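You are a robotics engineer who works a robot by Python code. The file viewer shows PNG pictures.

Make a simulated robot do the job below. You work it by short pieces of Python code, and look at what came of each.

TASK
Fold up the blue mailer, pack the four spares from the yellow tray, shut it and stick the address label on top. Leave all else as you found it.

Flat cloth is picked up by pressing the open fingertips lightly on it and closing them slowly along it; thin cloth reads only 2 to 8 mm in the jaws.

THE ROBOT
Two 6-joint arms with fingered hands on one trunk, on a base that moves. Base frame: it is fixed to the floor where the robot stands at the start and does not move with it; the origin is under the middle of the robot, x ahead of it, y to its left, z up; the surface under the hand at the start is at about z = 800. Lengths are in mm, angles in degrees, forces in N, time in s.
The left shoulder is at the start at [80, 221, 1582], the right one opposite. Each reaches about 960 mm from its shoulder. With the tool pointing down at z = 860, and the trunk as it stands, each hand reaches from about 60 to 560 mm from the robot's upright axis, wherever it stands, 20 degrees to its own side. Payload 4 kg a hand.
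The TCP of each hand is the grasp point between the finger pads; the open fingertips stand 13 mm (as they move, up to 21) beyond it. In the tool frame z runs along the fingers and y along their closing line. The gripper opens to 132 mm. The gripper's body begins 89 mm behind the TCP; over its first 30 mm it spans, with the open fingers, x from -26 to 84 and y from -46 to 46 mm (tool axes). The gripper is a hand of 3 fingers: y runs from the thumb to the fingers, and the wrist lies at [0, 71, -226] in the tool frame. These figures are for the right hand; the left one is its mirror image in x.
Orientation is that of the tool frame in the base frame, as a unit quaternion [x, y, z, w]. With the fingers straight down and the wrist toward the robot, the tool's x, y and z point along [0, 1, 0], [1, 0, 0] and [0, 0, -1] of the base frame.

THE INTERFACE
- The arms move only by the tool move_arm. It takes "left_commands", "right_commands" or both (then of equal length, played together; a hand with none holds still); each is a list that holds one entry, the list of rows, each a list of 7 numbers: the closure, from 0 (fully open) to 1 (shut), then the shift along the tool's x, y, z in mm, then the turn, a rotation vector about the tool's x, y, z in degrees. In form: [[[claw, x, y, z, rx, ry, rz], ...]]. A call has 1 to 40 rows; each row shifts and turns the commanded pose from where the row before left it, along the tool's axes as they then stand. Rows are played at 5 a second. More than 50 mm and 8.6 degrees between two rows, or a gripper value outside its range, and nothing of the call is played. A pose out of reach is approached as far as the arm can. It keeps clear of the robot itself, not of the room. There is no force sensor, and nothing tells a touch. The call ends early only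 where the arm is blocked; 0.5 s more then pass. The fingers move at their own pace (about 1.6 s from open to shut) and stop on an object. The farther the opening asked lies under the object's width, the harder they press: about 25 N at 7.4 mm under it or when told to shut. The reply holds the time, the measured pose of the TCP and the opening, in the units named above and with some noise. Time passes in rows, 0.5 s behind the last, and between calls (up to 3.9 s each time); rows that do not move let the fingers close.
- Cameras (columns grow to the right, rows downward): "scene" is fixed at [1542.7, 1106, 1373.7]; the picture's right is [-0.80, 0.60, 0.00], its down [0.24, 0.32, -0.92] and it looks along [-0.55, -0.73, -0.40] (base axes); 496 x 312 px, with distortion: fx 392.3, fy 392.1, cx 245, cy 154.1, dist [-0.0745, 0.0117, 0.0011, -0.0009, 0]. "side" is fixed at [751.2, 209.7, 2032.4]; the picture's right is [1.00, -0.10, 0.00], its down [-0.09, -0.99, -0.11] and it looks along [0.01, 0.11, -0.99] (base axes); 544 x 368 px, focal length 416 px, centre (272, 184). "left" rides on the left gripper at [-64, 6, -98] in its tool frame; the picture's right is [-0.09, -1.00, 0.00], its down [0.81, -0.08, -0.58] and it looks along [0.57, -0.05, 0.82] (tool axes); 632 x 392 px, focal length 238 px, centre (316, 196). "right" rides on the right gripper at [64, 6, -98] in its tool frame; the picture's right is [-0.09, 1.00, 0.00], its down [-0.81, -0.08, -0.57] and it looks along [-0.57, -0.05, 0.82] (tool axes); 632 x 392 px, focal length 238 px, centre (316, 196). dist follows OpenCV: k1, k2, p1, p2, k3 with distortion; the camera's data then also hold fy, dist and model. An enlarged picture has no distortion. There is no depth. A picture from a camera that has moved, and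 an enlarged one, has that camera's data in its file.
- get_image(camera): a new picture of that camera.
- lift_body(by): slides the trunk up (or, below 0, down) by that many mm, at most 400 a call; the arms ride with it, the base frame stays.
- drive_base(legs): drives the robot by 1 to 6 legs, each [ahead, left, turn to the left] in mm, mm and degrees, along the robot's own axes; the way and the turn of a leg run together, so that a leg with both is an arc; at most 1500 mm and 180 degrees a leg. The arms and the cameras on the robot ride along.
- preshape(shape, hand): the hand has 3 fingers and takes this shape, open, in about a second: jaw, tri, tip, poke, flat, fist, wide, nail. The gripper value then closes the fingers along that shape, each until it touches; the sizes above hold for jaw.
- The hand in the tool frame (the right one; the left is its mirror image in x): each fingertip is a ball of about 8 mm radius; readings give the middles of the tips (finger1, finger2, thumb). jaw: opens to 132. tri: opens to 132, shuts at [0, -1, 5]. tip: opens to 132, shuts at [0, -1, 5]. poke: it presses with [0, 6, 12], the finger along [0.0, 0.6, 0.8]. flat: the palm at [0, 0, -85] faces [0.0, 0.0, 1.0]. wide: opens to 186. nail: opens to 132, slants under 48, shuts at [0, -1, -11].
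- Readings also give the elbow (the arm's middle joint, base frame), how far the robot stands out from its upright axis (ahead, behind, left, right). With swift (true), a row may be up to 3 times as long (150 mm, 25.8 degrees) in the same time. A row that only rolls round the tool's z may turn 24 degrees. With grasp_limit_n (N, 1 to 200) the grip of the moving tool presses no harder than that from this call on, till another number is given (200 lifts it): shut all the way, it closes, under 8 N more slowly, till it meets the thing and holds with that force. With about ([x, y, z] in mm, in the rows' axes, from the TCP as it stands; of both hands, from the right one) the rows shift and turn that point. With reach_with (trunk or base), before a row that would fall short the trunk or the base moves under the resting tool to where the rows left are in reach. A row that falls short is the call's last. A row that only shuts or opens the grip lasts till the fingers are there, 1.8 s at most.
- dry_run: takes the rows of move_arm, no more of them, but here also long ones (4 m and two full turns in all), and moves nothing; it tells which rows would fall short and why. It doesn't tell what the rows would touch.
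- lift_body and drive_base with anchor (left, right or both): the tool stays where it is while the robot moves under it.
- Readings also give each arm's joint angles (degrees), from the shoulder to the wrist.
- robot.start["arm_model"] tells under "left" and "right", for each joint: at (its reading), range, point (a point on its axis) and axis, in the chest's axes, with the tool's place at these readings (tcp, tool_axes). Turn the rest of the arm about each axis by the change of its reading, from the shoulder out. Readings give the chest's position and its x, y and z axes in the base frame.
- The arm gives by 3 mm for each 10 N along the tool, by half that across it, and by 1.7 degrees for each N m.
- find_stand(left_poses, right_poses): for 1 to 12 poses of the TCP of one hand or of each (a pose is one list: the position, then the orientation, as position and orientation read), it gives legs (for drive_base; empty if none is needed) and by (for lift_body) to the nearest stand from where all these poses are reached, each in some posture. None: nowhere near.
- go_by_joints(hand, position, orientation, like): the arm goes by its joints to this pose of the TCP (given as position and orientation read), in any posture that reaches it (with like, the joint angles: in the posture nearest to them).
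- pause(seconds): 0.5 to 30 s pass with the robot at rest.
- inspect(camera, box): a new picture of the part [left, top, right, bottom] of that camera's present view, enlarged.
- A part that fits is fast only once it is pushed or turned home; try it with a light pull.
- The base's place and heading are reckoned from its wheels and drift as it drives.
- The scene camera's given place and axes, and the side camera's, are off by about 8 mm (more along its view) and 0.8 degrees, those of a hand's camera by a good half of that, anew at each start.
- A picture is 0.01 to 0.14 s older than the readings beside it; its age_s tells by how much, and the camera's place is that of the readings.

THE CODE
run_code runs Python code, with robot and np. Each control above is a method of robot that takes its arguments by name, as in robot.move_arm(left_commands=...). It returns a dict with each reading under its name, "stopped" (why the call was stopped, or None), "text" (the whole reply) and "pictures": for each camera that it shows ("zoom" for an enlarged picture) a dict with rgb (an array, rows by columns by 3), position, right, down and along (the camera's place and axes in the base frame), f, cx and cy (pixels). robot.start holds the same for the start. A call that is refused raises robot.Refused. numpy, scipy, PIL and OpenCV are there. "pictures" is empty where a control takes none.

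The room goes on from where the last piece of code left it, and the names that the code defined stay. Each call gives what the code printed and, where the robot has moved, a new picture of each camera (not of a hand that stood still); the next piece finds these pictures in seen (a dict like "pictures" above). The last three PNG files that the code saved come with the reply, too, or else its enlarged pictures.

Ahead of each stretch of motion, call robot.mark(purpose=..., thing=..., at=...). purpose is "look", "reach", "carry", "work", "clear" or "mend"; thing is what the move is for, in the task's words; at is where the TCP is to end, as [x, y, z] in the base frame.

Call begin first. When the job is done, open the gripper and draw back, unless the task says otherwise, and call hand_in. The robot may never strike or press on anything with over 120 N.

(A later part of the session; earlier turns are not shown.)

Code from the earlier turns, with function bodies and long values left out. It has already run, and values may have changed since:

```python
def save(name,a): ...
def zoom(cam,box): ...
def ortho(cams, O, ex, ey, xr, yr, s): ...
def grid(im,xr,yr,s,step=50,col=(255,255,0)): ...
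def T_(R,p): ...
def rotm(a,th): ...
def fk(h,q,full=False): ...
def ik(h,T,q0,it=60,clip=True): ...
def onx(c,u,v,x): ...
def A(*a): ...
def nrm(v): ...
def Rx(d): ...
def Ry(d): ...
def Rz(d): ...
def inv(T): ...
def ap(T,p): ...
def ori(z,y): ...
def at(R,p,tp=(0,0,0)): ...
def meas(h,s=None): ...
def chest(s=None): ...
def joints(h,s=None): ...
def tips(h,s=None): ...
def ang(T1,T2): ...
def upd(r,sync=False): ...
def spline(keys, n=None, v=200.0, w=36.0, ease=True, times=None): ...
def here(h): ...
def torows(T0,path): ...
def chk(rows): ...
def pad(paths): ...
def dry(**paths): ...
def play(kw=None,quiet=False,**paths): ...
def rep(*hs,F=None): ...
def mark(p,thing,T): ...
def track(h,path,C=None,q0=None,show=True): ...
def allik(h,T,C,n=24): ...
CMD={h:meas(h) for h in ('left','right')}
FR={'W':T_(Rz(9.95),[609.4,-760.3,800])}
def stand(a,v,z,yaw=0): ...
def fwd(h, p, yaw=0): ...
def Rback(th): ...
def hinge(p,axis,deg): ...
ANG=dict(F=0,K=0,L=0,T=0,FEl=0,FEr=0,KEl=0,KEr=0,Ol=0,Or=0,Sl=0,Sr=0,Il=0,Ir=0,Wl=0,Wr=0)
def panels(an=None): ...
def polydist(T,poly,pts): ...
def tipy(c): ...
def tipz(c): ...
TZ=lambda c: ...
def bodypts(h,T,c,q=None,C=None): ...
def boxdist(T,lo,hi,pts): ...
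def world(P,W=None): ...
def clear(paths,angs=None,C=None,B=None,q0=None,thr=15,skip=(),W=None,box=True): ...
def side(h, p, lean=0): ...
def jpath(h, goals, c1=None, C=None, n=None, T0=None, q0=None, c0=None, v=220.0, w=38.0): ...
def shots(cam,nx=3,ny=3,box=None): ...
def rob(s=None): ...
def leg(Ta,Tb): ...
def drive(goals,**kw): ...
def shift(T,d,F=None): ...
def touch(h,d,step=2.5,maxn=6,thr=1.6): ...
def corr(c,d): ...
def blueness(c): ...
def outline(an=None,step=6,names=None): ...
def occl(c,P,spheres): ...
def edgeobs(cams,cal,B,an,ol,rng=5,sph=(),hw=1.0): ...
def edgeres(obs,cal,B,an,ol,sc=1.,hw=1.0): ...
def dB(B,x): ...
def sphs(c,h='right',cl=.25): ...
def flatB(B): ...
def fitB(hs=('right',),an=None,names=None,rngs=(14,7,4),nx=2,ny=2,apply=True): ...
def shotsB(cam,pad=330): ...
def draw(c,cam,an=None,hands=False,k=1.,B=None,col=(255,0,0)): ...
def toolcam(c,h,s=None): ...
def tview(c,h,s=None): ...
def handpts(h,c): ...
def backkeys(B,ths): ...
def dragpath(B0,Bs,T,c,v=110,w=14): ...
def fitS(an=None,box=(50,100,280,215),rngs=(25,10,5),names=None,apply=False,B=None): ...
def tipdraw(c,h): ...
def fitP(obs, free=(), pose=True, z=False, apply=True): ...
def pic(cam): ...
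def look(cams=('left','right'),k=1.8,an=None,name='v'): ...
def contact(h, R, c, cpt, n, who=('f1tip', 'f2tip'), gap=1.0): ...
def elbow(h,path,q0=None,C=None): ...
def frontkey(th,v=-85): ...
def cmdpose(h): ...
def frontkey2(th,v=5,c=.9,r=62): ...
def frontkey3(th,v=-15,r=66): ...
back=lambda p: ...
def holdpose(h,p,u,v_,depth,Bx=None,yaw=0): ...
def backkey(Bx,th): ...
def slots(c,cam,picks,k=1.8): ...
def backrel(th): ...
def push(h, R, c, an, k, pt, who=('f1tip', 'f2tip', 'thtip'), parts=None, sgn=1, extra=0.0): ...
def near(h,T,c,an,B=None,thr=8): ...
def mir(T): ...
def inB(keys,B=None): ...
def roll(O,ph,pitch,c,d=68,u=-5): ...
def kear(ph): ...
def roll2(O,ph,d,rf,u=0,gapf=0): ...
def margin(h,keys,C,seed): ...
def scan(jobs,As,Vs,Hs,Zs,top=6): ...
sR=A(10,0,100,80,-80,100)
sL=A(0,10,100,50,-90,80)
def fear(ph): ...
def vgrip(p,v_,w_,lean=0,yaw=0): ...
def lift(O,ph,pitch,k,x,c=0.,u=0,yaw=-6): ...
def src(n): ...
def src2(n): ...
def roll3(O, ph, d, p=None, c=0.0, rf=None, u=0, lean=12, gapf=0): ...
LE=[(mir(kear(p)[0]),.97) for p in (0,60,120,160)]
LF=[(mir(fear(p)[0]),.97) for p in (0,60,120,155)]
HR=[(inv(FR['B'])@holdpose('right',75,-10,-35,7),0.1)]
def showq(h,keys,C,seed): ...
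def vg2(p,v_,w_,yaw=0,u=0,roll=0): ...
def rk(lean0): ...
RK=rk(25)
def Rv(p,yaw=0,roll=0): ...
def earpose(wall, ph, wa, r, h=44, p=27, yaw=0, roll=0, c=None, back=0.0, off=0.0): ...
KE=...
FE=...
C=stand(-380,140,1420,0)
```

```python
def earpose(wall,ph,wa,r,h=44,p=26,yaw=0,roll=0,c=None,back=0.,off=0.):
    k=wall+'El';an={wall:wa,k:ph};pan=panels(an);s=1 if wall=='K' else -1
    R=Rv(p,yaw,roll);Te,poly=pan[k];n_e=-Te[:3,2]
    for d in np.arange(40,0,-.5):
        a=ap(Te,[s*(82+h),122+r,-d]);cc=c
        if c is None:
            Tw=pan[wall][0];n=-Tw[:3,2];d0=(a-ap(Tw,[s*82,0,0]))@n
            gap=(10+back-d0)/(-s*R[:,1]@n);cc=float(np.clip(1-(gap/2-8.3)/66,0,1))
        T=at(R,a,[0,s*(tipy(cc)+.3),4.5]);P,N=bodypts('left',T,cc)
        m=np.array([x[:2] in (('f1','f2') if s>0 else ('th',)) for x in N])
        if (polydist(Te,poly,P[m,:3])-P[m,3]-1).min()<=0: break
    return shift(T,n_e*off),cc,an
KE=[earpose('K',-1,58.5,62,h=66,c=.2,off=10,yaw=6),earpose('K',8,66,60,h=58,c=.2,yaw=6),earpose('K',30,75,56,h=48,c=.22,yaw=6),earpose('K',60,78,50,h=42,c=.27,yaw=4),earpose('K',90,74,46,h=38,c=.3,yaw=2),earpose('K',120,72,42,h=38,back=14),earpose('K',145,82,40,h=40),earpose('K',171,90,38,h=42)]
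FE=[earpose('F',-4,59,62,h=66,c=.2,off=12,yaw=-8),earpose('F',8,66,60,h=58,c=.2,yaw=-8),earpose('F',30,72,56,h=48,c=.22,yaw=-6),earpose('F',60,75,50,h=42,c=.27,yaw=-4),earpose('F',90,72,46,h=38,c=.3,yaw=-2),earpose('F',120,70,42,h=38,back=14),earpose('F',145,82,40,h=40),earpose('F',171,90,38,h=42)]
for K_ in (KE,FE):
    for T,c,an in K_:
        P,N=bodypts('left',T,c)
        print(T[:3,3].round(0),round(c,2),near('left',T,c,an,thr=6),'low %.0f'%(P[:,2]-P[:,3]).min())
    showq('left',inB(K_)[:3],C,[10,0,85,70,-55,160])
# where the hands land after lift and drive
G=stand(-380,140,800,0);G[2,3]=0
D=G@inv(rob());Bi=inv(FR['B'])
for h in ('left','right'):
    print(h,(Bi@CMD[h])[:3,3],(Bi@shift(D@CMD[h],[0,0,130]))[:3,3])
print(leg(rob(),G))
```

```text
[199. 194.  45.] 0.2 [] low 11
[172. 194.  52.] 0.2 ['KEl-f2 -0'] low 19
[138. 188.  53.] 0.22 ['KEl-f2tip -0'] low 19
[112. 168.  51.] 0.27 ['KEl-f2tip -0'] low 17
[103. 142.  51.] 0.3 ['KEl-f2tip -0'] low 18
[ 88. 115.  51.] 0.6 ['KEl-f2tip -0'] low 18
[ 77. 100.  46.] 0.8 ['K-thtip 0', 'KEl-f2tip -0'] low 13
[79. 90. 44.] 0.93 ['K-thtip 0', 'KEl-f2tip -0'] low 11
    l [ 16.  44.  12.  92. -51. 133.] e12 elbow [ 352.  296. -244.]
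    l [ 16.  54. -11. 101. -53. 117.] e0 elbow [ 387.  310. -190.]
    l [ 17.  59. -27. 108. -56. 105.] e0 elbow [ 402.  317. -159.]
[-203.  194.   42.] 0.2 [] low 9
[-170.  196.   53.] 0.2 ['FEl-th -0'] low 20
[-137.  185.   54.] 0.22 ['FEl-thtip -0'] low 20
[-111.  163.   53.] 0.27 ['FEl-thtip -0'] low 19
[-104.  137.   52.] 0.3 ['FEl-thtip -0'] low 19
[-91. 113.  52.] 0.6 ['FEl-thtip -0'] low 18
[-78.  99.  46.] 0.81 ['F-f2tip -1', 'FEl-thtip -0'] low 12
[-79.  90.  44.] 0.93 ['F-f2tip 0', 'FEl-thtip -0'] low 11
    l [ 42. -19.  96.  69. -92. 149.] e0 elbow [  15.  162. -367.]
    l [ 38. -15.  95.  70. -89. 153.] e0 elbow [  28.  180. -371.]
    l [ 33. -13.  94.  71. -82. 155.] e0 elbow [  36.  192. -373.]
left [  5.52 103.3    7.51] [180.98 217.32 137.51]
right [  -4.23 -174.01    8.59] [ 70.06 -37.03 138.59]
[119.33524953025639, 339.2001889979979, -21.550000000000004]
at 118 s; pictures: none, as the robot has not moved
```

```python
B=FR['B'];Bi=inv(B)
CMD['right']=cmdpose('right');CMD['left']=cmdpose('left')
def thumbat(p,pt,c=0.,yaw=0,lean=0): return (B@at(Rz(yaw)@side('right',p,lean),pt,[0,-tipy(c)-1,4.5]),c)
rkeys=[here('right'),thumbat(30,(0,-163,80),yaw=-6),thumbat(33,(-8,-200,66),yaw=-4),thumbat(45,(-60,-243,62),yaw=4,lean=5),thumbat(68,(-125,-262,58),c=.1,yaw=18,lean=12)]
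pr=spline(rkeys)
Tl=Bi@CMD['left'];lk=[here('left'),(shift(CMD['left'],[0,0,22]),0.),(B@T_(Rz(-10)@Tl[:3,:3],[-35,190,45]),.2)]
pl0=spline(lk);pl=[here('left')]*(len(pr)-len(pl0))+pl0
print(len(pr),len(pl0))
an=dict(Or=46,FEr=85,KEr=85)
clear(dict(left=pl,right=pr),an)
G=stand(-372,140,800,0);G[2,3]=0
lg=leg(rob(),G)
def arc(lg,f):
    t=np.radians(lg[2])*f;V=np.eye(2) if abs(t)<1e-5 else np.array([[np.sin(t),-(1-np.cos(t))],[1-np.cos(t),np.sin(t)]])/t
    return T_(Rz(lg[2]*f),np.r_[V@A(lg[0],lg[1])*f,0])
for f,dz in [(0,40),(0,90),(0,130),(.25,130),(.5,130),(.75,130),(1,130)]:
    D=rob()@arc(lg,f)@inv(rob())
    print(f,dz,[(h,(Bi@shift(D@p[-1][0],[0,0,dz]))[:3,3].round(0),near(h,Bi@shift(D@p[-1][0],[0,0,dz]),p[-1][1],an,thr=35)) for h,p in (('left',pl),('right',pr))])
r=dry(left=pl,right=pr)
```

```text
10 5
left n 10 max err 0.0 qmin [   5.   28.   73.   41. -108.   72.] qmax [ 15.  34.  78.  44. -93.  86.] end [  15.   34.   73.   44. -108.   72.] maxstep 6
right n 10 max err 0.0 qmin [   7.   -7.   85.   66. -106.   84.] qmax [ 21.   2. 120. 101. -71.  95.] end [  15.   -7.  120.   66. -106.   95.] maxstep 6
  near: l fing-B -2@0; l tip-B -7@0; l fing-Ol -2@0; l tip-Ol -8@0; l fing-table -1@0; l tip-table -6@0; r fing-Ir -10@0; r tip-Ir 3@2; r fing-Or 8@1; r tip-Or 9@1; r fing-Sr 5@1; r tip-Sr 8@2
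0 40 [('left', array([-35., 190.,  85.]), []), ('right', array([-101., -323.,   77.]), [])]
0 90 [('left', array([-35., 190., 135.]), []), ('right', array([-101., -323.,  127.]), [])]
0 130 [('left', array([-35., 190., 175.]), []), ('right', array([-101., -323.,  167.]), [])]
0.25 130 [('left', array([ 15., 228., 175.]), []), ('right', array([ -99., -276.,  167.]), [])]
0.5 130 [('left', array([ 68., 262., 175.]), []), ('right', array([ -92., -230.,  167.]), [])]
0.75 130 [('left', array([125., 290., 175.]), []), ('right', array([ -81., -184.,  167.]), ['Ir-f2tip 7'])]
1 130 [('left', array([183., 313., 175.]), []), ('right', array([ -66., -140.,  167.]), ['Ir-f2tip 31'])]
DRY: every row is in reach
left fingertips at the last pose, as now bent (base frame): [[633.0, -359.0, 845.0], [612.0, -368.0, 838.0], [675.0, -503.0, 840.0]]
right fingertips at the last pose, as now bent (base frame): [[726.0, -999.0, 808.0], [706.0, -1010.0, 803.0], [637.0, -885.0, 865.0]]
at 118 s; pictures: scene, side
```

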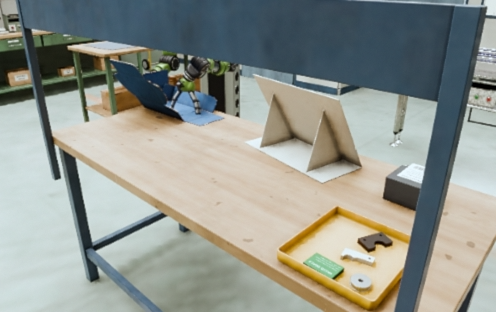

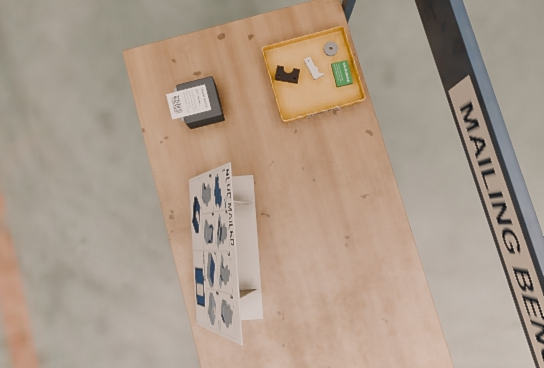

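```python
rkeys=[here('right'),thumbat(30,(0,-163,80),yaw=-6),thumbat(33,(-8,-203,70),yaw=-4),thumbat(45,(-60,-252,78),yaw=4,lean=5),thumbat(70,(-115,-272,92),c=.1,yaw=18,lean=12)]
pr=spline(rkeys,n=12);pl=[here('left')]*(len(pr)-len(pl0))+pl0
mark('clear','right side wall of the blue mailer',pr[-1][0])
r=play(left=pl,right=pr)
c=zoom('scene',[100,52,220,132]); save('z.png',draw(c,'scene',an=dict(Or=46,FEr=85,KEr=85),k=2.0))
cs=look(('right',),an=dict(Or=46,FEr=85,KEr=85))
```

```text
left tcp [-34.25 189.38  45.01] err [ 0.75 -0.62  0.01] ang 0.2 gap 104.8 q [  15.   32.   76.   44. -109.   73.] 
   tips [[-32.1, 250.3, 44.4], [-54.9, 246.7, 37.9], [-23.0, 130.0, 40.4]]
right tcp [ -91.32 -333.26   71.71] err [-0.45  0.1  -1.55] ang 0.4 gap 118.7 q [  17.   -4.  125.   67. -110.  101.] 
   tips [[-55.3, -388.5, 46.2], [-79.0, -393.0, 41.8], [-114.8, -271.3, 91.1]]
t 121.7 chest z 1290.4
at 122 s; pictures: scene, right, left, side, z.png, v_right.png
```

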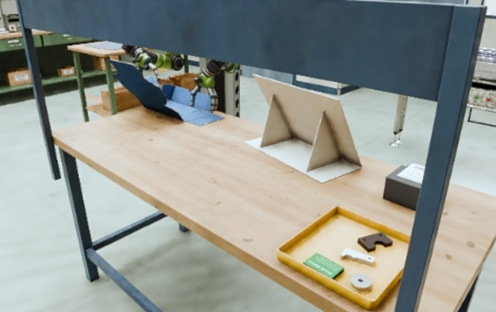

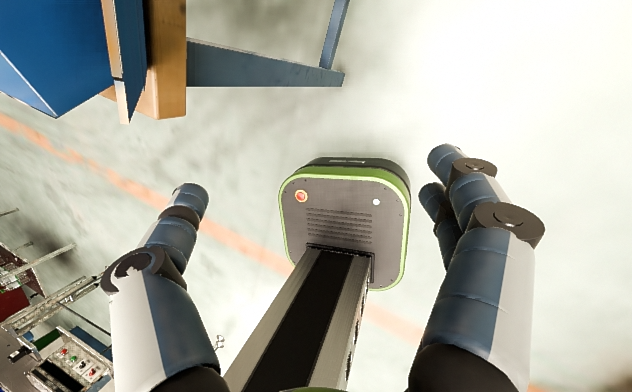

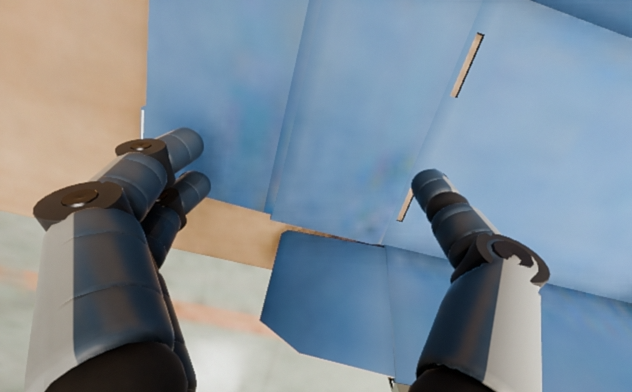

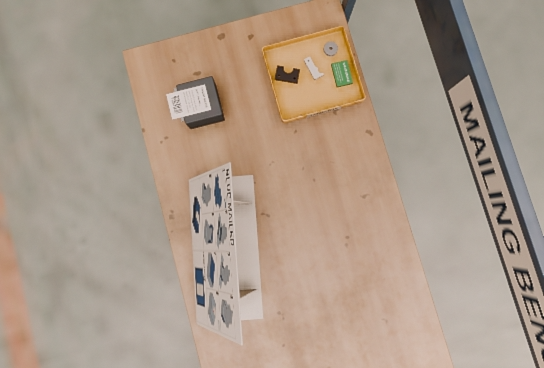

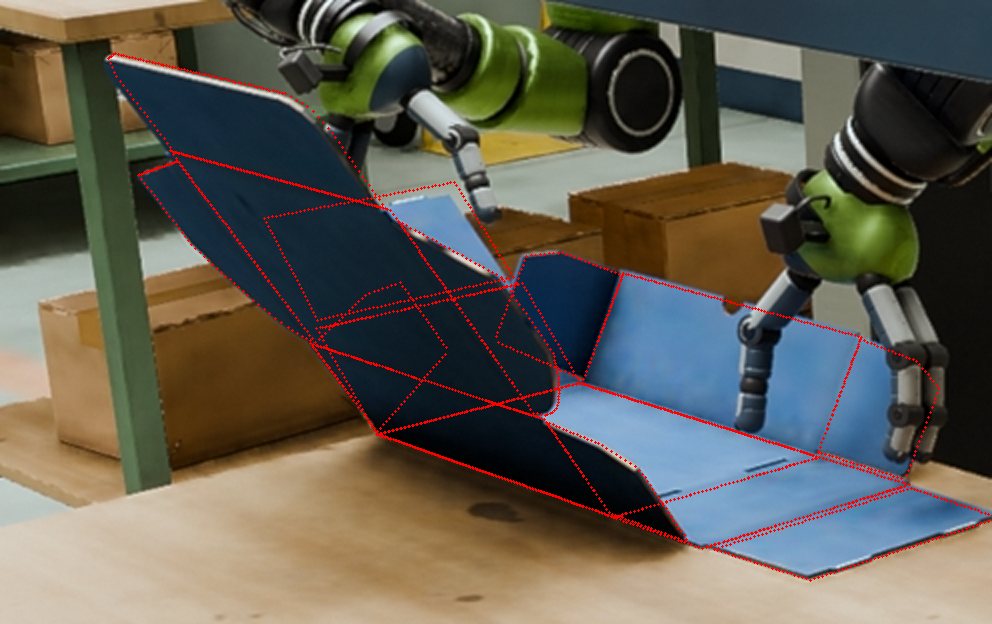

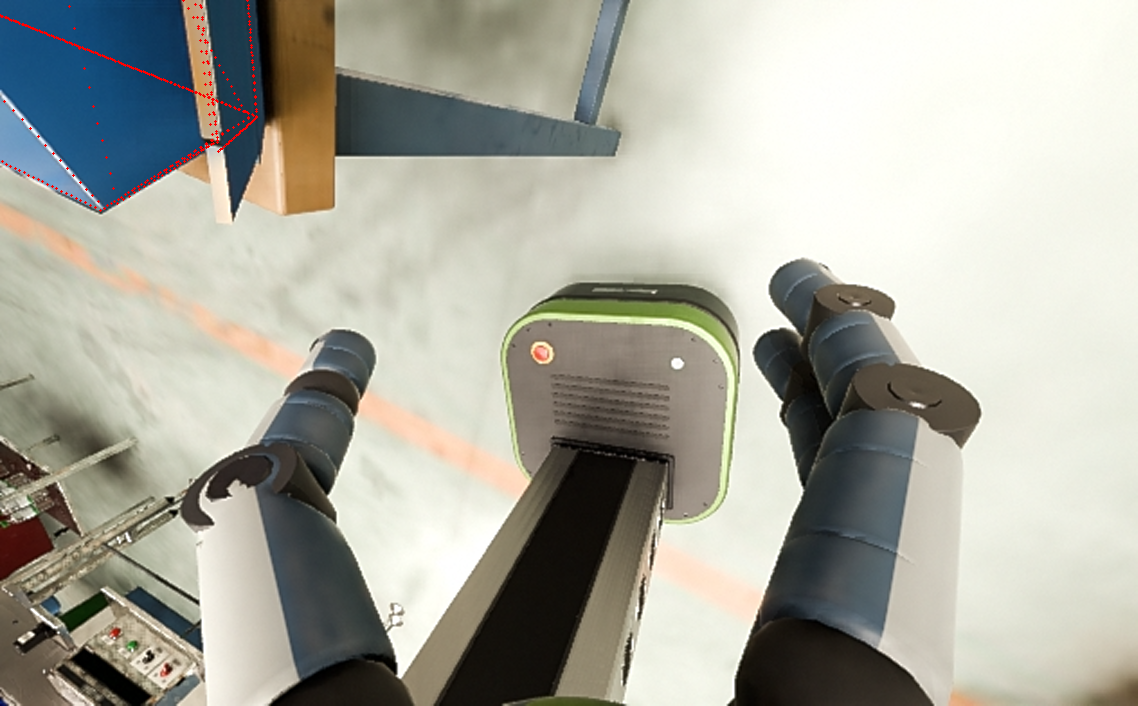

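```python
ANG.update(Or=42,Sr=0,Ir=0,FEr=82,KEr=82)
D=G@inv(rob())
mark('reach','left ears of the blue mailer',shift(D@CMD['left'],[0,0,130]))
r=upd(robot.lift_body(by=130))
r=drive([G])
CMD['right']=cmdpose('right');CMD['left']=cmdpose('left')
rep()
cs=look(('left','right'))
```

```text
legs [[127.3, 337.7, -21.6]]
robot in W [-371.83  134.03] [224.7, -684.6, 10.5]
left tcp [181.08 313.19 173.41] err [ 0.37 -0.23 -0.98] ang 0.2 gap 104.8 q [  15.   32.   76.   44. -109.   73.] 
   tips [[205.2, 369.2, 172.7], [182.6, 374.1, 166.3], [170.2, 252.5, 168.6]]
right tcp [ -58.76 -154.29  203.01] err [-0.05  0.28  0.58] ang 0.2 gap 118.7 q [  17.   -4.  125.   67. -110.  101.] 
   tips [[-45.0, -218.8, 177.4], [-68.8, -214.5, 173.0], [-58.3, -88.1, 222.4]]
t 126.5 chest z 1421.4
at 127 s; pictures: scene, right, left, side, v_left.png, v_right.png
```

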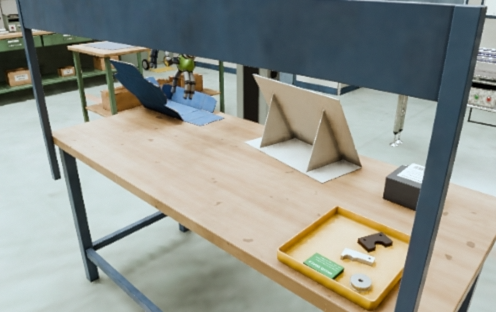

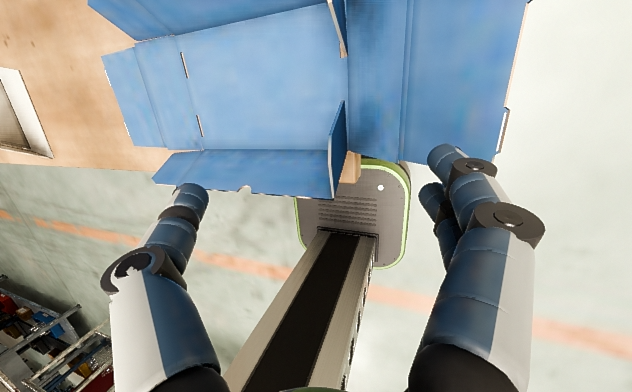

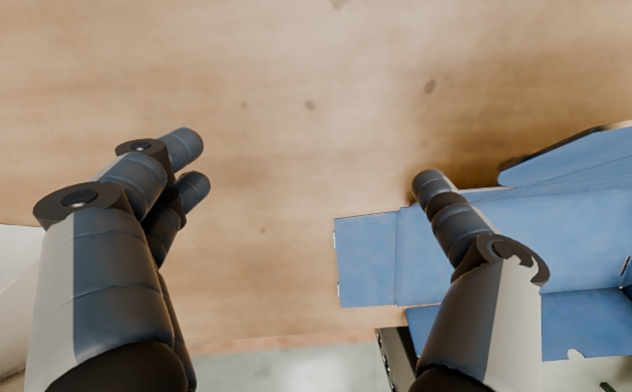

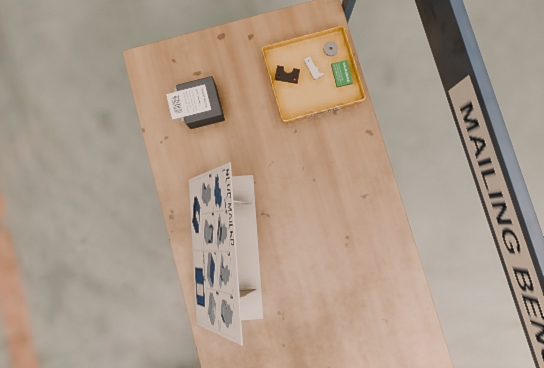

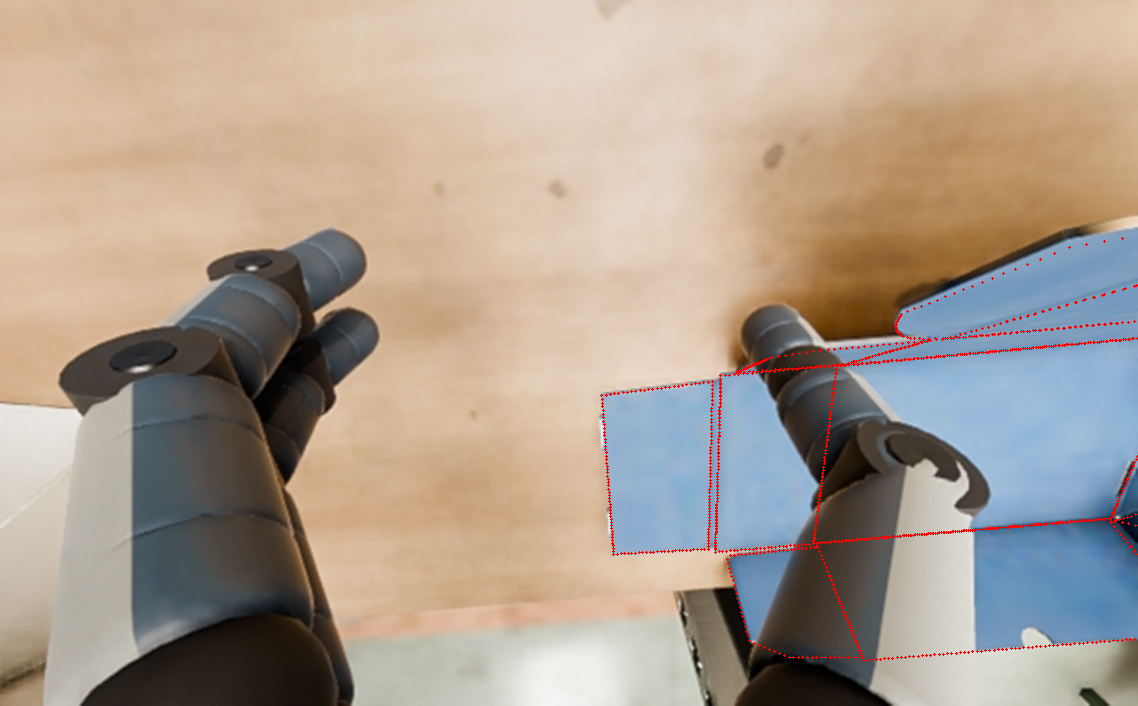

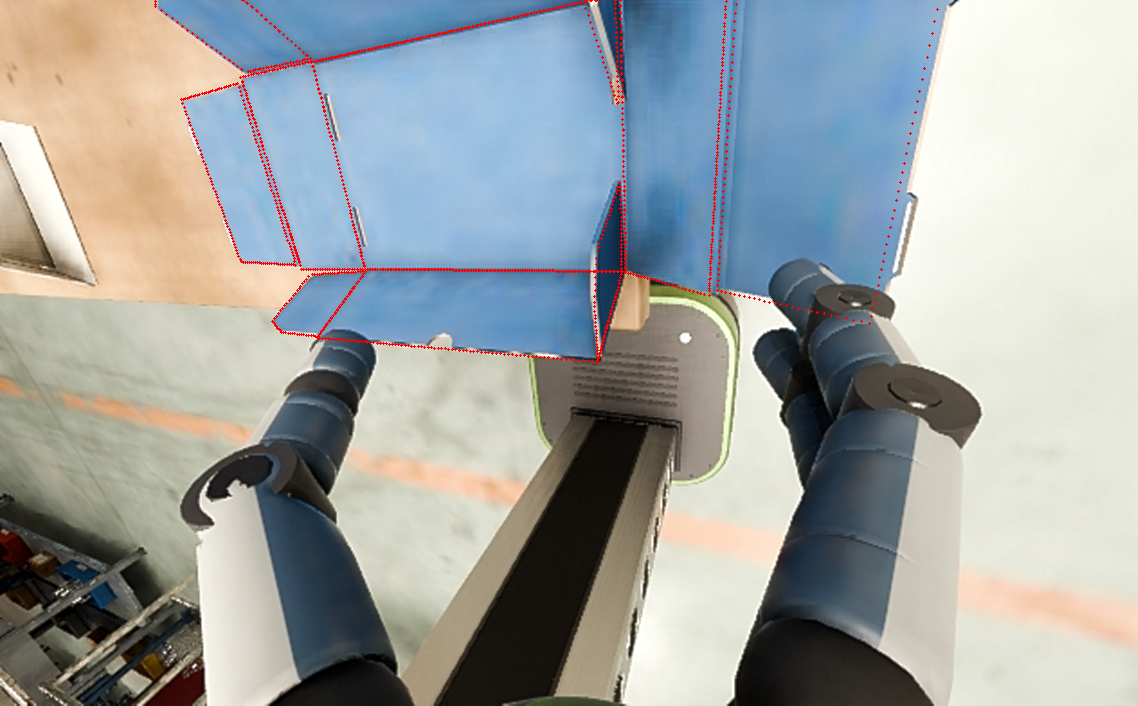

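```python
C=chest();B=FR['B']
KE=[earpose('K',-1,58.5,64,h=62,c=.28,off=9,yaw=10),earpose('K',8,66,62,h=56,c=.26,yaw=9),earpose('K',30,75,56,h=48,c=.25,yaw=7),earpose('K',60,78,50,h=42,c=.27,yaw=4),earpose('K',90,74,46,h=39,c=.3,yaw=2),earpose('K',120,72,42,h=39,back=14),earpose('K',145,82,40,h=41),earpose('K',171,90,38,h=43)]
for T,c,an in KE[:3]:
    P,N=bodypts('left',T,c);print(T[:3,3].round(0),round(c,2),near('left',T,c,an,thr=9),'low %.0f'%(P[:,2]-P[:,3]).min(), ap(T,A([12,tipy(c),4.5],[-12,tipy(c),4.5])).round(0).tolist())
showq('left',inB(KE)[:3],C,[10,0,85,70,-55,160])
pre=B@shift(KE[0][0],[-8,50,18])
pl=jpath('left',[(pre,[16,25,50,80,-55,140])],c1=KE[0][1])
pl=spline([here('left')]+pl[3::4]+[(pre,KE[0][1]),(B@KE[0][0],KE[0][1])],v=220,w=38)
H1=holdpose('right',75,-8,-32,7)
def holdc(h,p,u,v_,depth,c,yaw=0):
    s=1 if h=='left' else -1;y=tipy(c)
    roll=np.degrees(np.arcsin((12*abs(np.cos(np.radians(p)))-.7)/(2*y+1)))
    R=Rz(yaw)@Rx(s*roll)@fwd(h,p);x=s*12*np.sign(np.cos(np.radians(p))+1e-9)
    return FR['B']@at(R,[u,v_,8.6-depth],(A(x,y,5)+A(0,-y-1,4))/2)
H1=holdc('right',75,-8,-28,7,0.)
pr=spline([here('right'),(shift(H1,[-22,-45,135],B),.05),(shift(H1,[0,0,50]),0.),(shift(H1,[0,0,14]),0.),(H1,0.)],n=len(pl)-2)
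print(len(pl),len(pr))
q=clear(dict(left=pl,right=pr))
r=dry(left=pl,right=pr)
```

```text
[193. 199.  40.] 0.28 ['KEl-f2 6'] low 6 [[140.0, 180.0, 48.0], [139.0, 191.0, 27.0]]
[169. 199.  49.] 0.26 ['KEl-f2 -0'] low 16 [[115.0, 181.0, 58.0], [113.0, 191.0, 36.0]]
[136. 188.  53.] 0.25 ['KEl-f2tip -0'] low 19 [[80.0, 172.0, 61.0], [78.0, 183.0, 40.0]]
    l [ 16.  34.  28.  88. -49. 142.] e0 elbow [ 308.  286. -288.]
    l [ 17.  26.  44.  80. -51. 152.] e0 elbow [ 266.  276. -319.]
    l [ 17.  19.  55.  77. -54. 157.] e0 elbow [ 229.  265. -340.]
21 19
left n 21 max err 0.0 qmin [  15.   33.   28.   45. -107.   74.] qmax [ 22.  34.  74.  88. -49. 147.] end [ 16.  34.  28.  88. -49. 142.] maxstep 5
right n 21 max err 0.0 qmin [ -17.   -4.   95.   34. -109.   96.] qmax [ 15.  -1. 125.  65. -71. 104.] end [-17.  -2.  95.  35. -71.  96.] maxstep 4
  near: l fing-KEl 6@20; l tip-KEl 12@19; l cam-table 7@20; r fing-B -2@18; r tip-B -8@18; r tip-Or 13@18; r fing-table -0@18; r tip-table -6@18
DRY: every row is in reach
left fingertips at the last pose, as now bent (base frame): [[814.0, -403.0, 827.0], [817.0, -413.0, 849.0], [930.0, -364.0, 839.0]]
right fingertips at the last pose, as now bent (base frame): [[744.0, -707.0, 807.0], [722.0, -711.0, 800.0], [707.0, -575.0, 803.0]]
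at 127 s; pictures: scene, side
```

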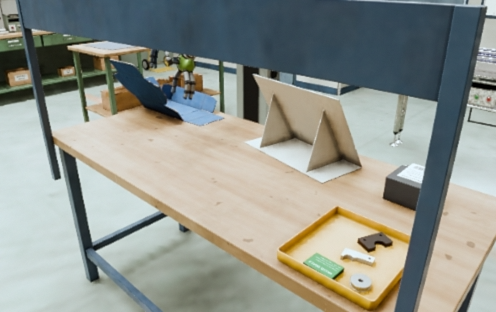

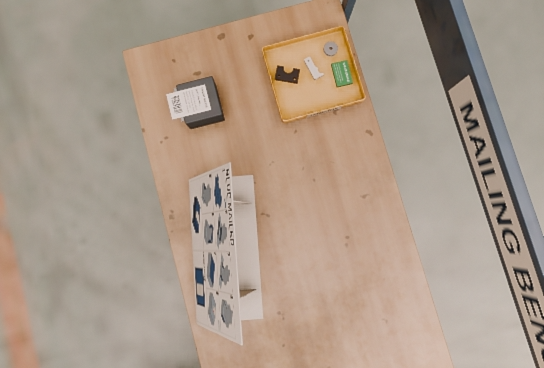

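```python
KE[0]=(shift(KE[0][0],[4,0,7]),KE[0][1],KE[0][2])
pre=B@shift(KE[0][0],[-2,48,16])
pl=jpath('left',[(pre,[16,25,50,80,-55,140])],c1=KE[0][1])
pl=spline([here('left')]+pl[3::4]+[(pre,KE[0][1]),(B@KE[0][0],KE[0][1])],v=220,w=38)
q=clear(dict(left=pl,right=pr))
mark('reach','back left ear of the blue mailer',pl[-1][0])
r=play(left=pl,right=pr)
cs=look(('left','right'))
```

```text
left n 21 max err 0.0 qmin [  15.   33.   30.   45. -107.   74.] qmax [ 21.  35.  74.  86. -49. 146.] end [ 16.  34.  30.  86. -49. 145.] maxstep 5
right n 21 max err 0.0 qmin [ -17.   -4.   95.   34. -109.   96.] qmax [ 15.  -1. 125.  65. -71. 104.] end [-17.  -2.  95.  35. -71.  96.] maxstep 4
  near: l fing-KEl 11@20; l tip-KEl 15@20; l cam-table 14@20; r fing-B -2@18; r tip-B -8@18; r tip-Or 13@18; r fing-table -0@18; r tip-table -6@18
left tcp [196.23 199.85  45.01] err [-1.26  0.68 -1.62] ang 0.3 gap 95.4 q [ 16.  33.  31.  86. -49. 145.] 
   tips [[141.3, 191.1, 32.5], [143.1, 180.7, 53.1], [253.4, 206.1, 42.8]]
right tcp [ -2.51 -26.98  14.31] err [0.86 1.42 6.8 ] ang 0.4 gap 131.3 q [-17.  -2.  96.  35. -72.  97.] 
   tips [[10.9, -100.7, 13.7], [-12.5, -101.5, 8.0], [-1.6, 47.8, 8.7]]
t 132.1 chest z 1421.6
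at 132 s; pictures: scene, right, left, side, v_left.png, v_right.png
```

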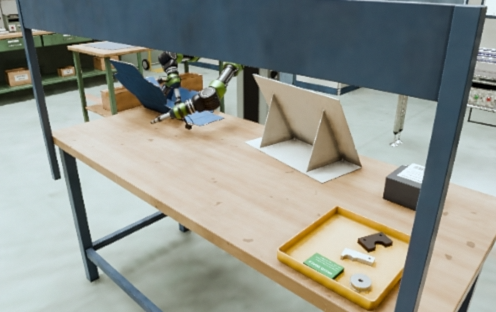

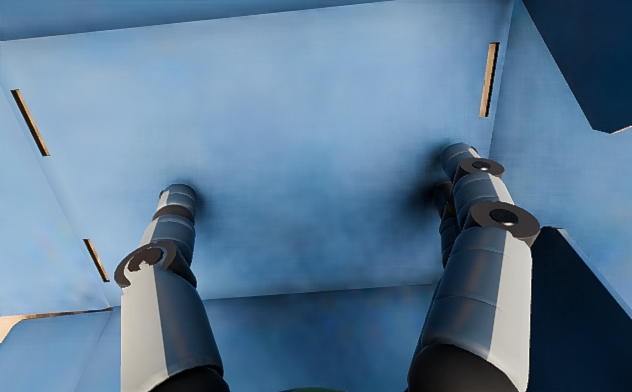

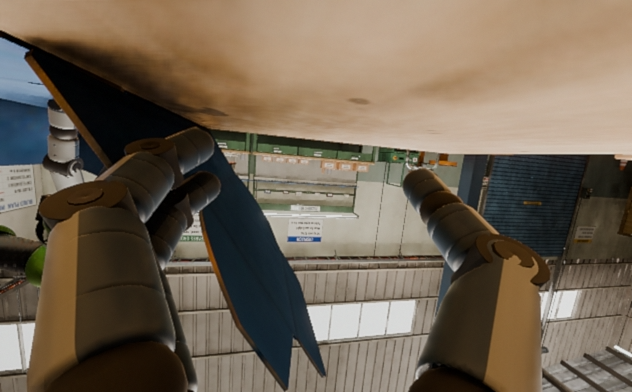

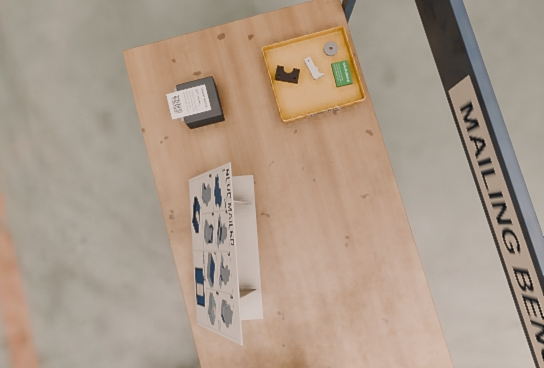

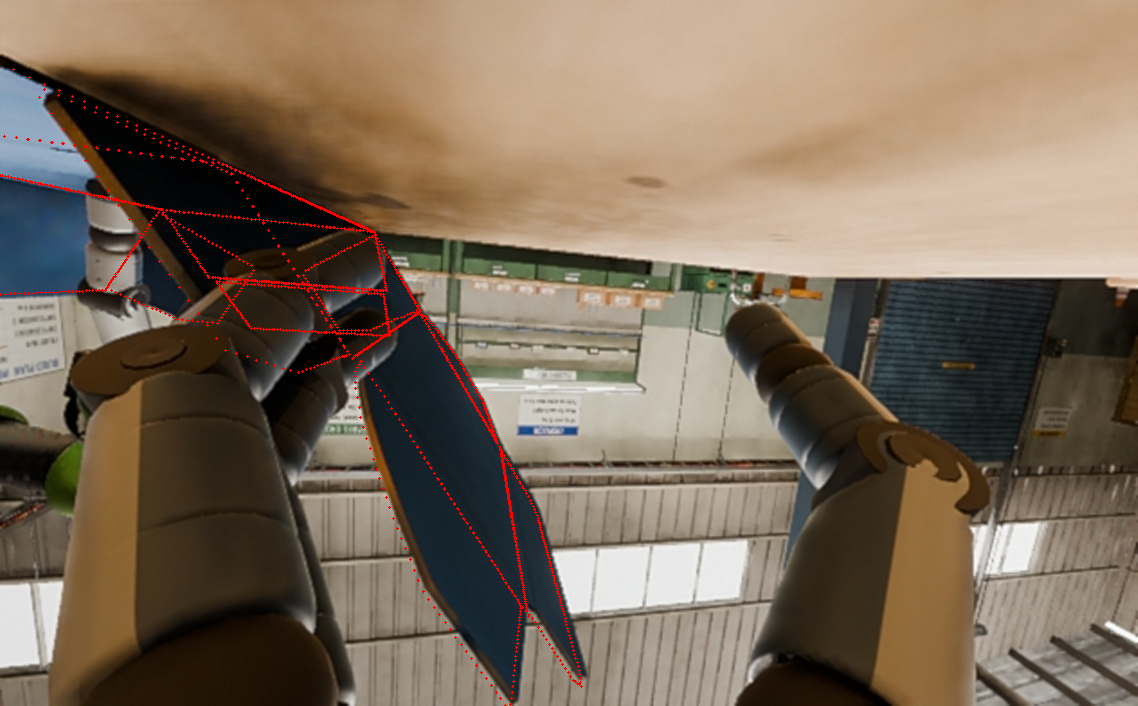

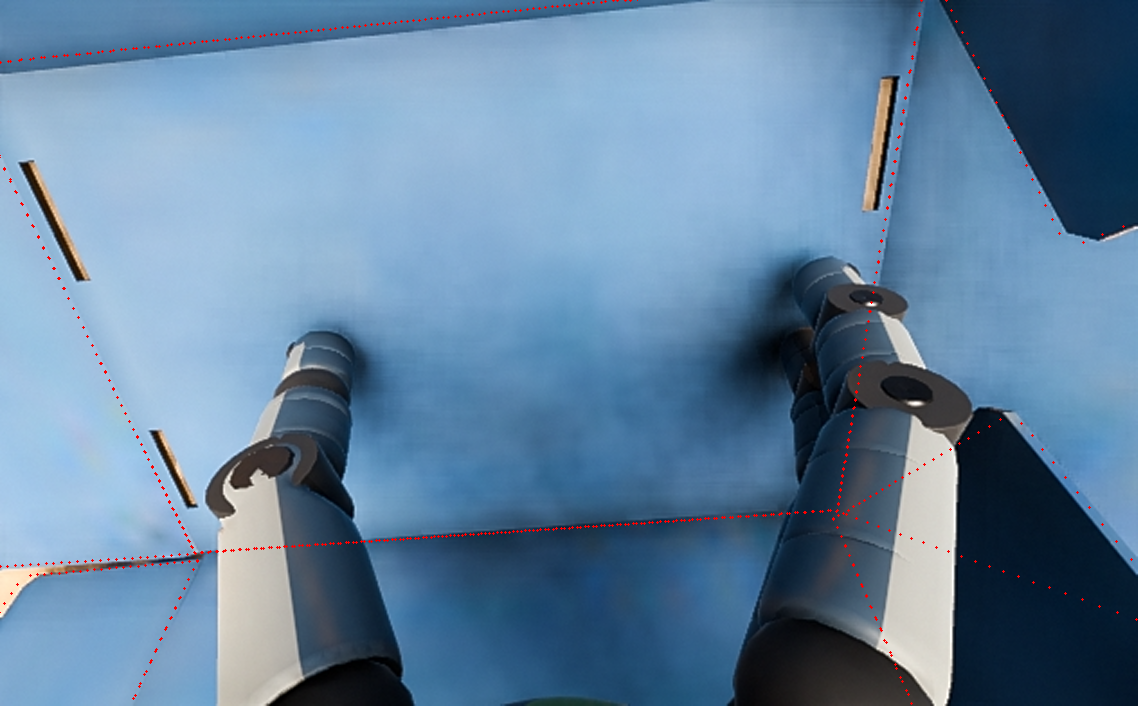

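```python
c=cs['right']
obs=slots(c,'right',[((27,161),(59.5,118.4)),((84,280),(26,118.4)),((156,431),(-26,118.4)),((192,507),(-59.5,118.4)),((889,77),(59.5,-118.4)),((871,210),(26,-118.4))])
fitP(obs);B=FR['B']
def keypath(h,K_,n=None,v=90.,w=30.,start=True):
    ks=([here(h)] if start else [])+inB(K_)
    p=spline(ks,n=n,v=v,w=w)
    # model angles along the path, by nearest key
    P=np.array([k[0][:3,3] for k in inB(K_)]);an=[]
    for T,c in p:
        d=np.linalg.norm(P-T[:3,3],axis=1);i=np.argsort(d)[:2];wt=1/(d[i]+1e-3);wt/=wt.sum()
        an.append({k:wt[0]*K_[i[0]][2][k]+wt[1]*K_[i[1]][2][k] for k in K_[0][2]})
    return p,an
pk,ank=keypath('left',KE[1:],v=80)
print(len(pk),[round(x[1],2) for x in pk])
q=clear(dict(left=pk,right=[here('right')]),ank,skip=('B',))
r=dry(left=pk)
```

```text
fitP d [-0.2 -1.6  0.3  0. ] {} res [0.6 0.6 0.7 0.6 1.  0.6]
box in W [125.27 117.1    0.79] yaw 0.9
15 [0.28, 0.27, 0.26, 0.25, 0.25, 0.26, 0.27, 0.28, 0.31, 0.43, 0.55, 0.67, 0.79, 0.89, 0.93]
left n 15 max err 0.0 qmin [  7.  10.  31.  75. -56. 145.] qmax [ 17.  33.  67.  86. -49. 161.] end [  7.  10.  66.  75. -52. 161.] maxstep 7
right n 15 max err 0.0 qmin [-17.  -1.  94.  35. -71.  96.] qmax [-17.  -1.  94.  35. -71.  96.] end [-17.  -1.  94.  35. -71.  96.] maxstep 0
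  near: l cam-Il 11@14; l fing-K 4@13; l tip-K -0@13; l fing-KEl -0@2; l tip-KEl -2@8; l cam-Ol 11@14; l cam-Sl 11@14; l body-Wl 7@14; l cam-table 12@14; r tip-Or 14@0; r fing-table -0@0; r tip-table -6@0
DRY: every row is in reach
left fingertips at the last pose, as now bent (base frame): [[723.0, -522.0, 833.0], [725.0, -533.0, 854.0], [835.0, -505.0, 844.0]]
at 132 s; pictures: scene, side
```

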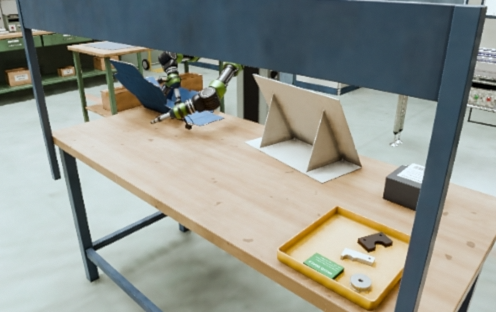

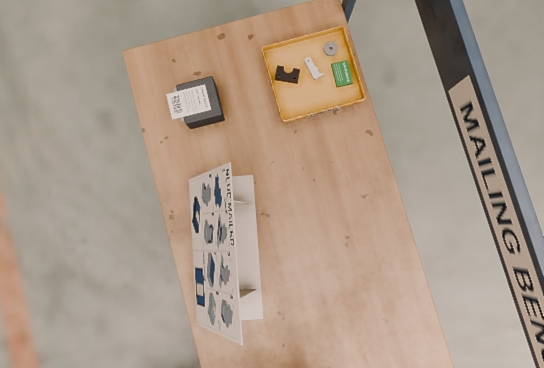

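```python
ks=[here('left')]+inB(KE[1:])
pk=spline(ks,times=[.4,.45,.4,.4,.6,.55,.55],n=19)
print([round(x[1],2) for x in pk])
mark('work','back left ear of the blue mailer',pk[-1][0])
r=play(left=pk)
an=dict(K=90,KEl=171)
cs=look(('left','right'),an=an)
c=zoom('scene',[100,40,230,132]); save('z.png',draw(c,'scene',an=an,k=2.0))
```

```text
[0.28, 0.27, 0.26, 0.26, 0.25, 0.26, 0.27, 0.28, 0.29, 0.36, 0.46, 0.55, 0.63, 0.71, 0.78, 0.83, 0.88, 0.91, 0.93]
left tcp [81.15 89.67 45.11] err [ 2.06 -0.41  0.14] ang 0.2 gap 17.3 q [  7.  10.  68.  75. -51. 162.] 
   tips [[69.9, 92.9, 32.8], [69.4, 81.8, 54.8], [90.6, 89.1, 44.3]]
t 136.5 chest z 1421.6
at 137 s; pictures: scene, left, side, v_left.png, v_right.png, z.png
```

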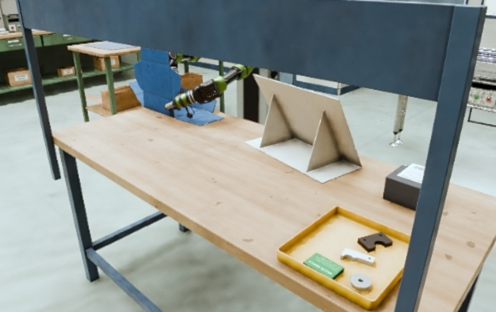

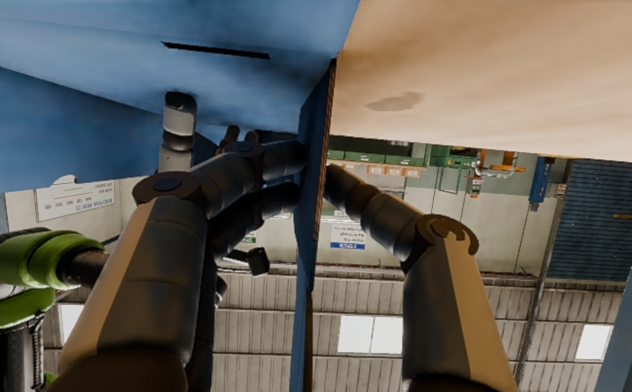

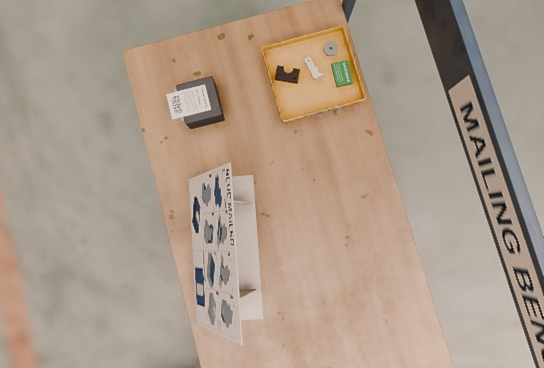

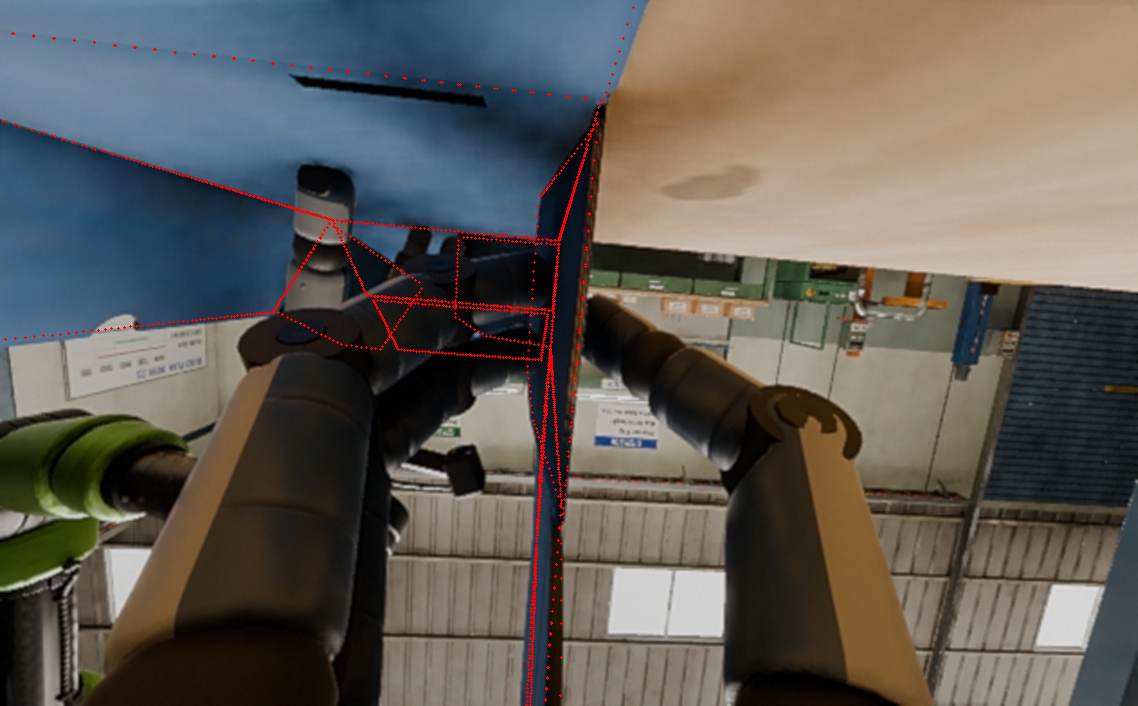

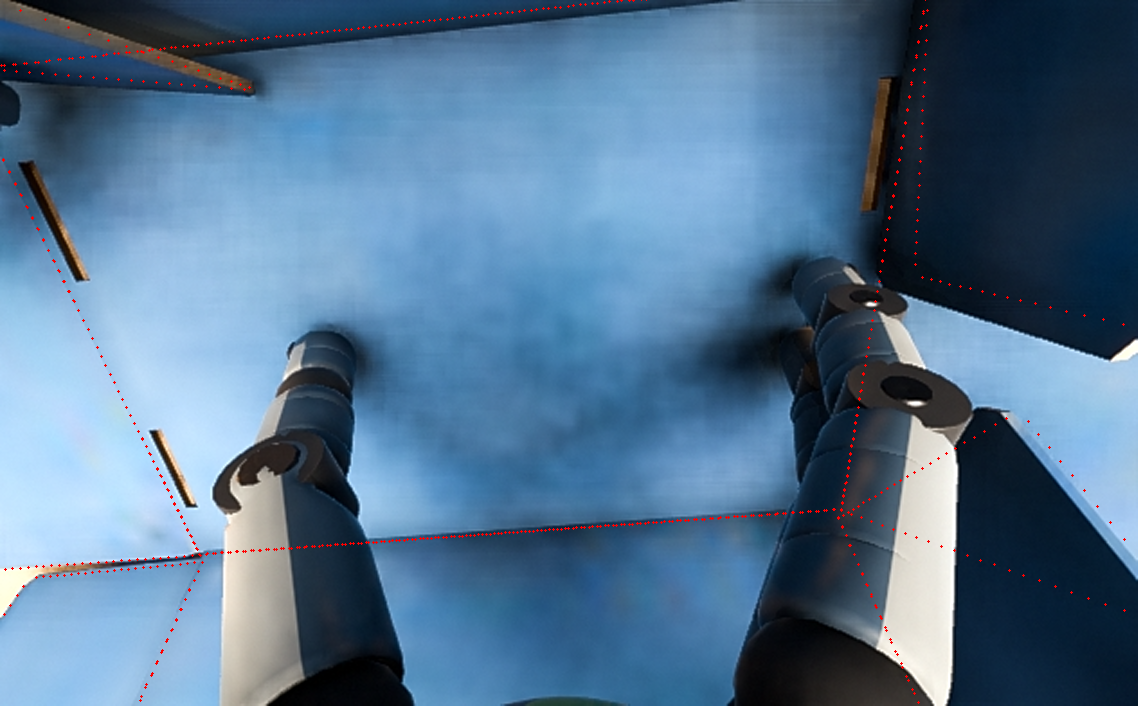

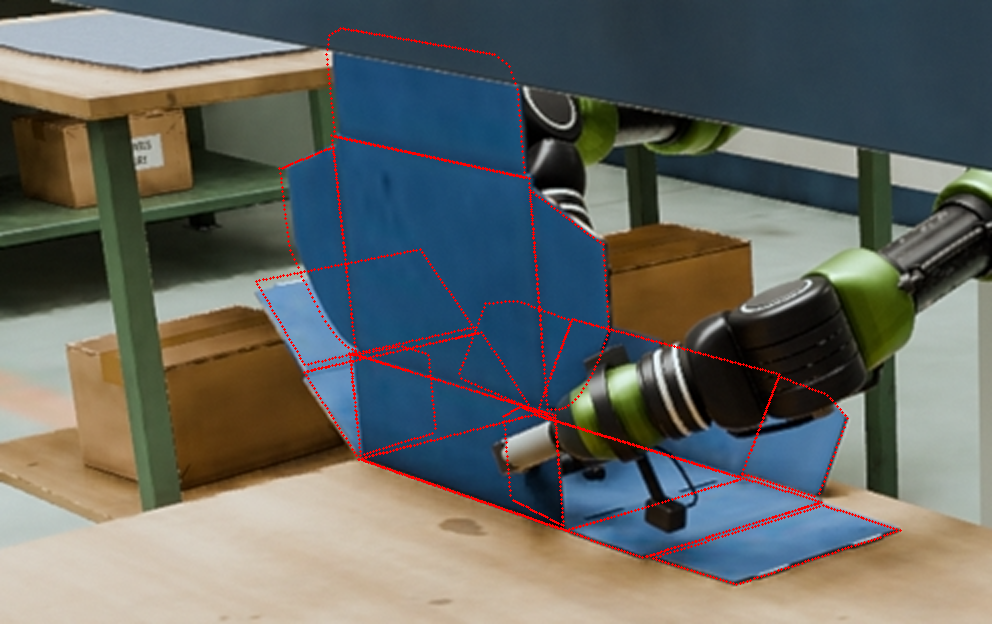

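```python
B=FR['B']
FE=[earpose('F',-4,59,62,h=66,c=.25,off=12,yaw=-8),earpose('F',8,66,60,h=58,c=.25,yaw=-8),earpose('F',30,72,56,h=48,c=.25,yaw=-6),earpose('F',60,75,50,h=42,c=.27,yaw=-4),earpose('F',90,72,46,h=39,c=.3,yaw=-2),earpose('F',120,70,42,h=39,back=14),earpose('F',145,82,40,h=41),earpose('F',171,90,38,h=43)]
FE[0]=(shift(FE[0][0],[-4,0,7]),FE[0][1],FE[0][2])
rel=[earpose('K',140,82,42,h=41,back=3),earpose('K',110,76,46,h=40,back=12),earpose('K',85,74,48,h=40,c=.35,off=6)]
ks=[here('left')]+inB(rel)+[(B@at(Rv(26,0),[55,205,60]),.3),(B@at(Rv(26,-5),[-90,240,62]),.25),(B@shift(FE[0][0],[12,38,10]),.25),(B@FE[0][0],.25)]
pl=spline(ks,times=[.45,.4,.35,.45,.7,.55,.35],n=19)
print([round(x[1],2) for x in pl])
an=[dict(K=86,KEl=150)]*2+[dict(K=78,KEl=120)]*2+[dict(K=74,KEl=95)]*1+[dict(K=74,KEl=90)]
q=clear(dict(left=pl),an,skip=('B',))
r=dry(left=pl)
pf=spline([pl[-1]]+inB(FE[1:]),times=[.4,.45,.4,.4,.6,.55,.55],n=19)
r=dry(left=pl+pf)
```

```text
[0.9, 0.84, 0.77, 0.69, 0.61, 0.5, 0.38, 0.33, 0.31, 0.3, 0.28, 0.27, 0.25, 0.25, 0.25, 0.25, 0.25, 0.25, 0.25]
left n 19 max err 0.0 qmin [  7. -20.  61.  68. -98. 149.] qmax [ 48.  16.  98.  75. -52. 161.] end [ 44. -20.  98.  69. -94. 149.] maxstep 6
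  near: l fing-FEl 13@18; l cam-Il 11@0; l fing-K 2@2; l tip-K -2@0; l fing-KEl -9@4; l tip-KEl -9@5; l cam-Ol 11@0; l cam-Sl 11@0; l body-Wl 7@0; l cam-table 13@0
DRY: every row is in reach
left fingertips at the last pose, as now bent (base frame): [[468.0, -461.0, 838.0], [468.0, -473.0, 859.0], [490.0, -465.0, 849.0]]
DRY: every row is in reach
left fingertips at the last pose, as now bent (base frame): [[611.0, -541.0, 834.0], [613.0, -553.0, 855.0], [633.0, -542.0, 845.0]]
at 137 s; pictures: scene, side
```

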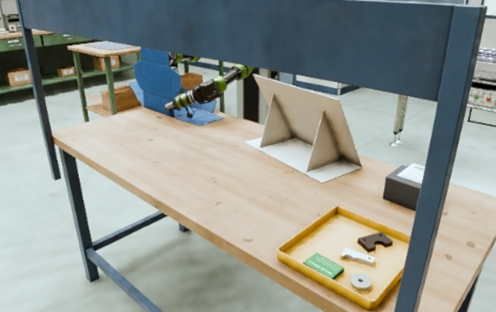

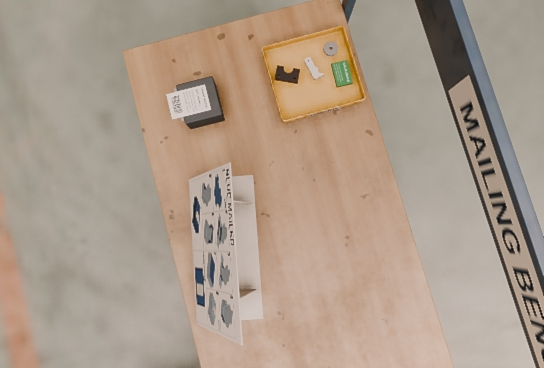

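```python
mark('reach','front left ear of the blue mailer',pl[-1][0])
r=play(left=pl)
ANG.update(K=74,KEl=90,KEr=85)
cs=look(('left','right'))
c=zoom('scene',[100,40,230,132]); save('z.png',draw(c,'scene',k=2.0))
```

```text
left tcp [-204.7   193.43   49.61] err [ 0.47 -0.45  1.19] ang 0.1 gap 98.9 q [ 44. -20.  98.  69. -94. 148.] 
   tips [[-260.8, 201.4, 36.1], [-262.5, 191.4, 57.9], [-147.5, 182.0, 48.3]]
t 141.8 chest z 1421.4
at 142 s; pictures: scene, left, side, v_left.png, v_right.png, z.png
```

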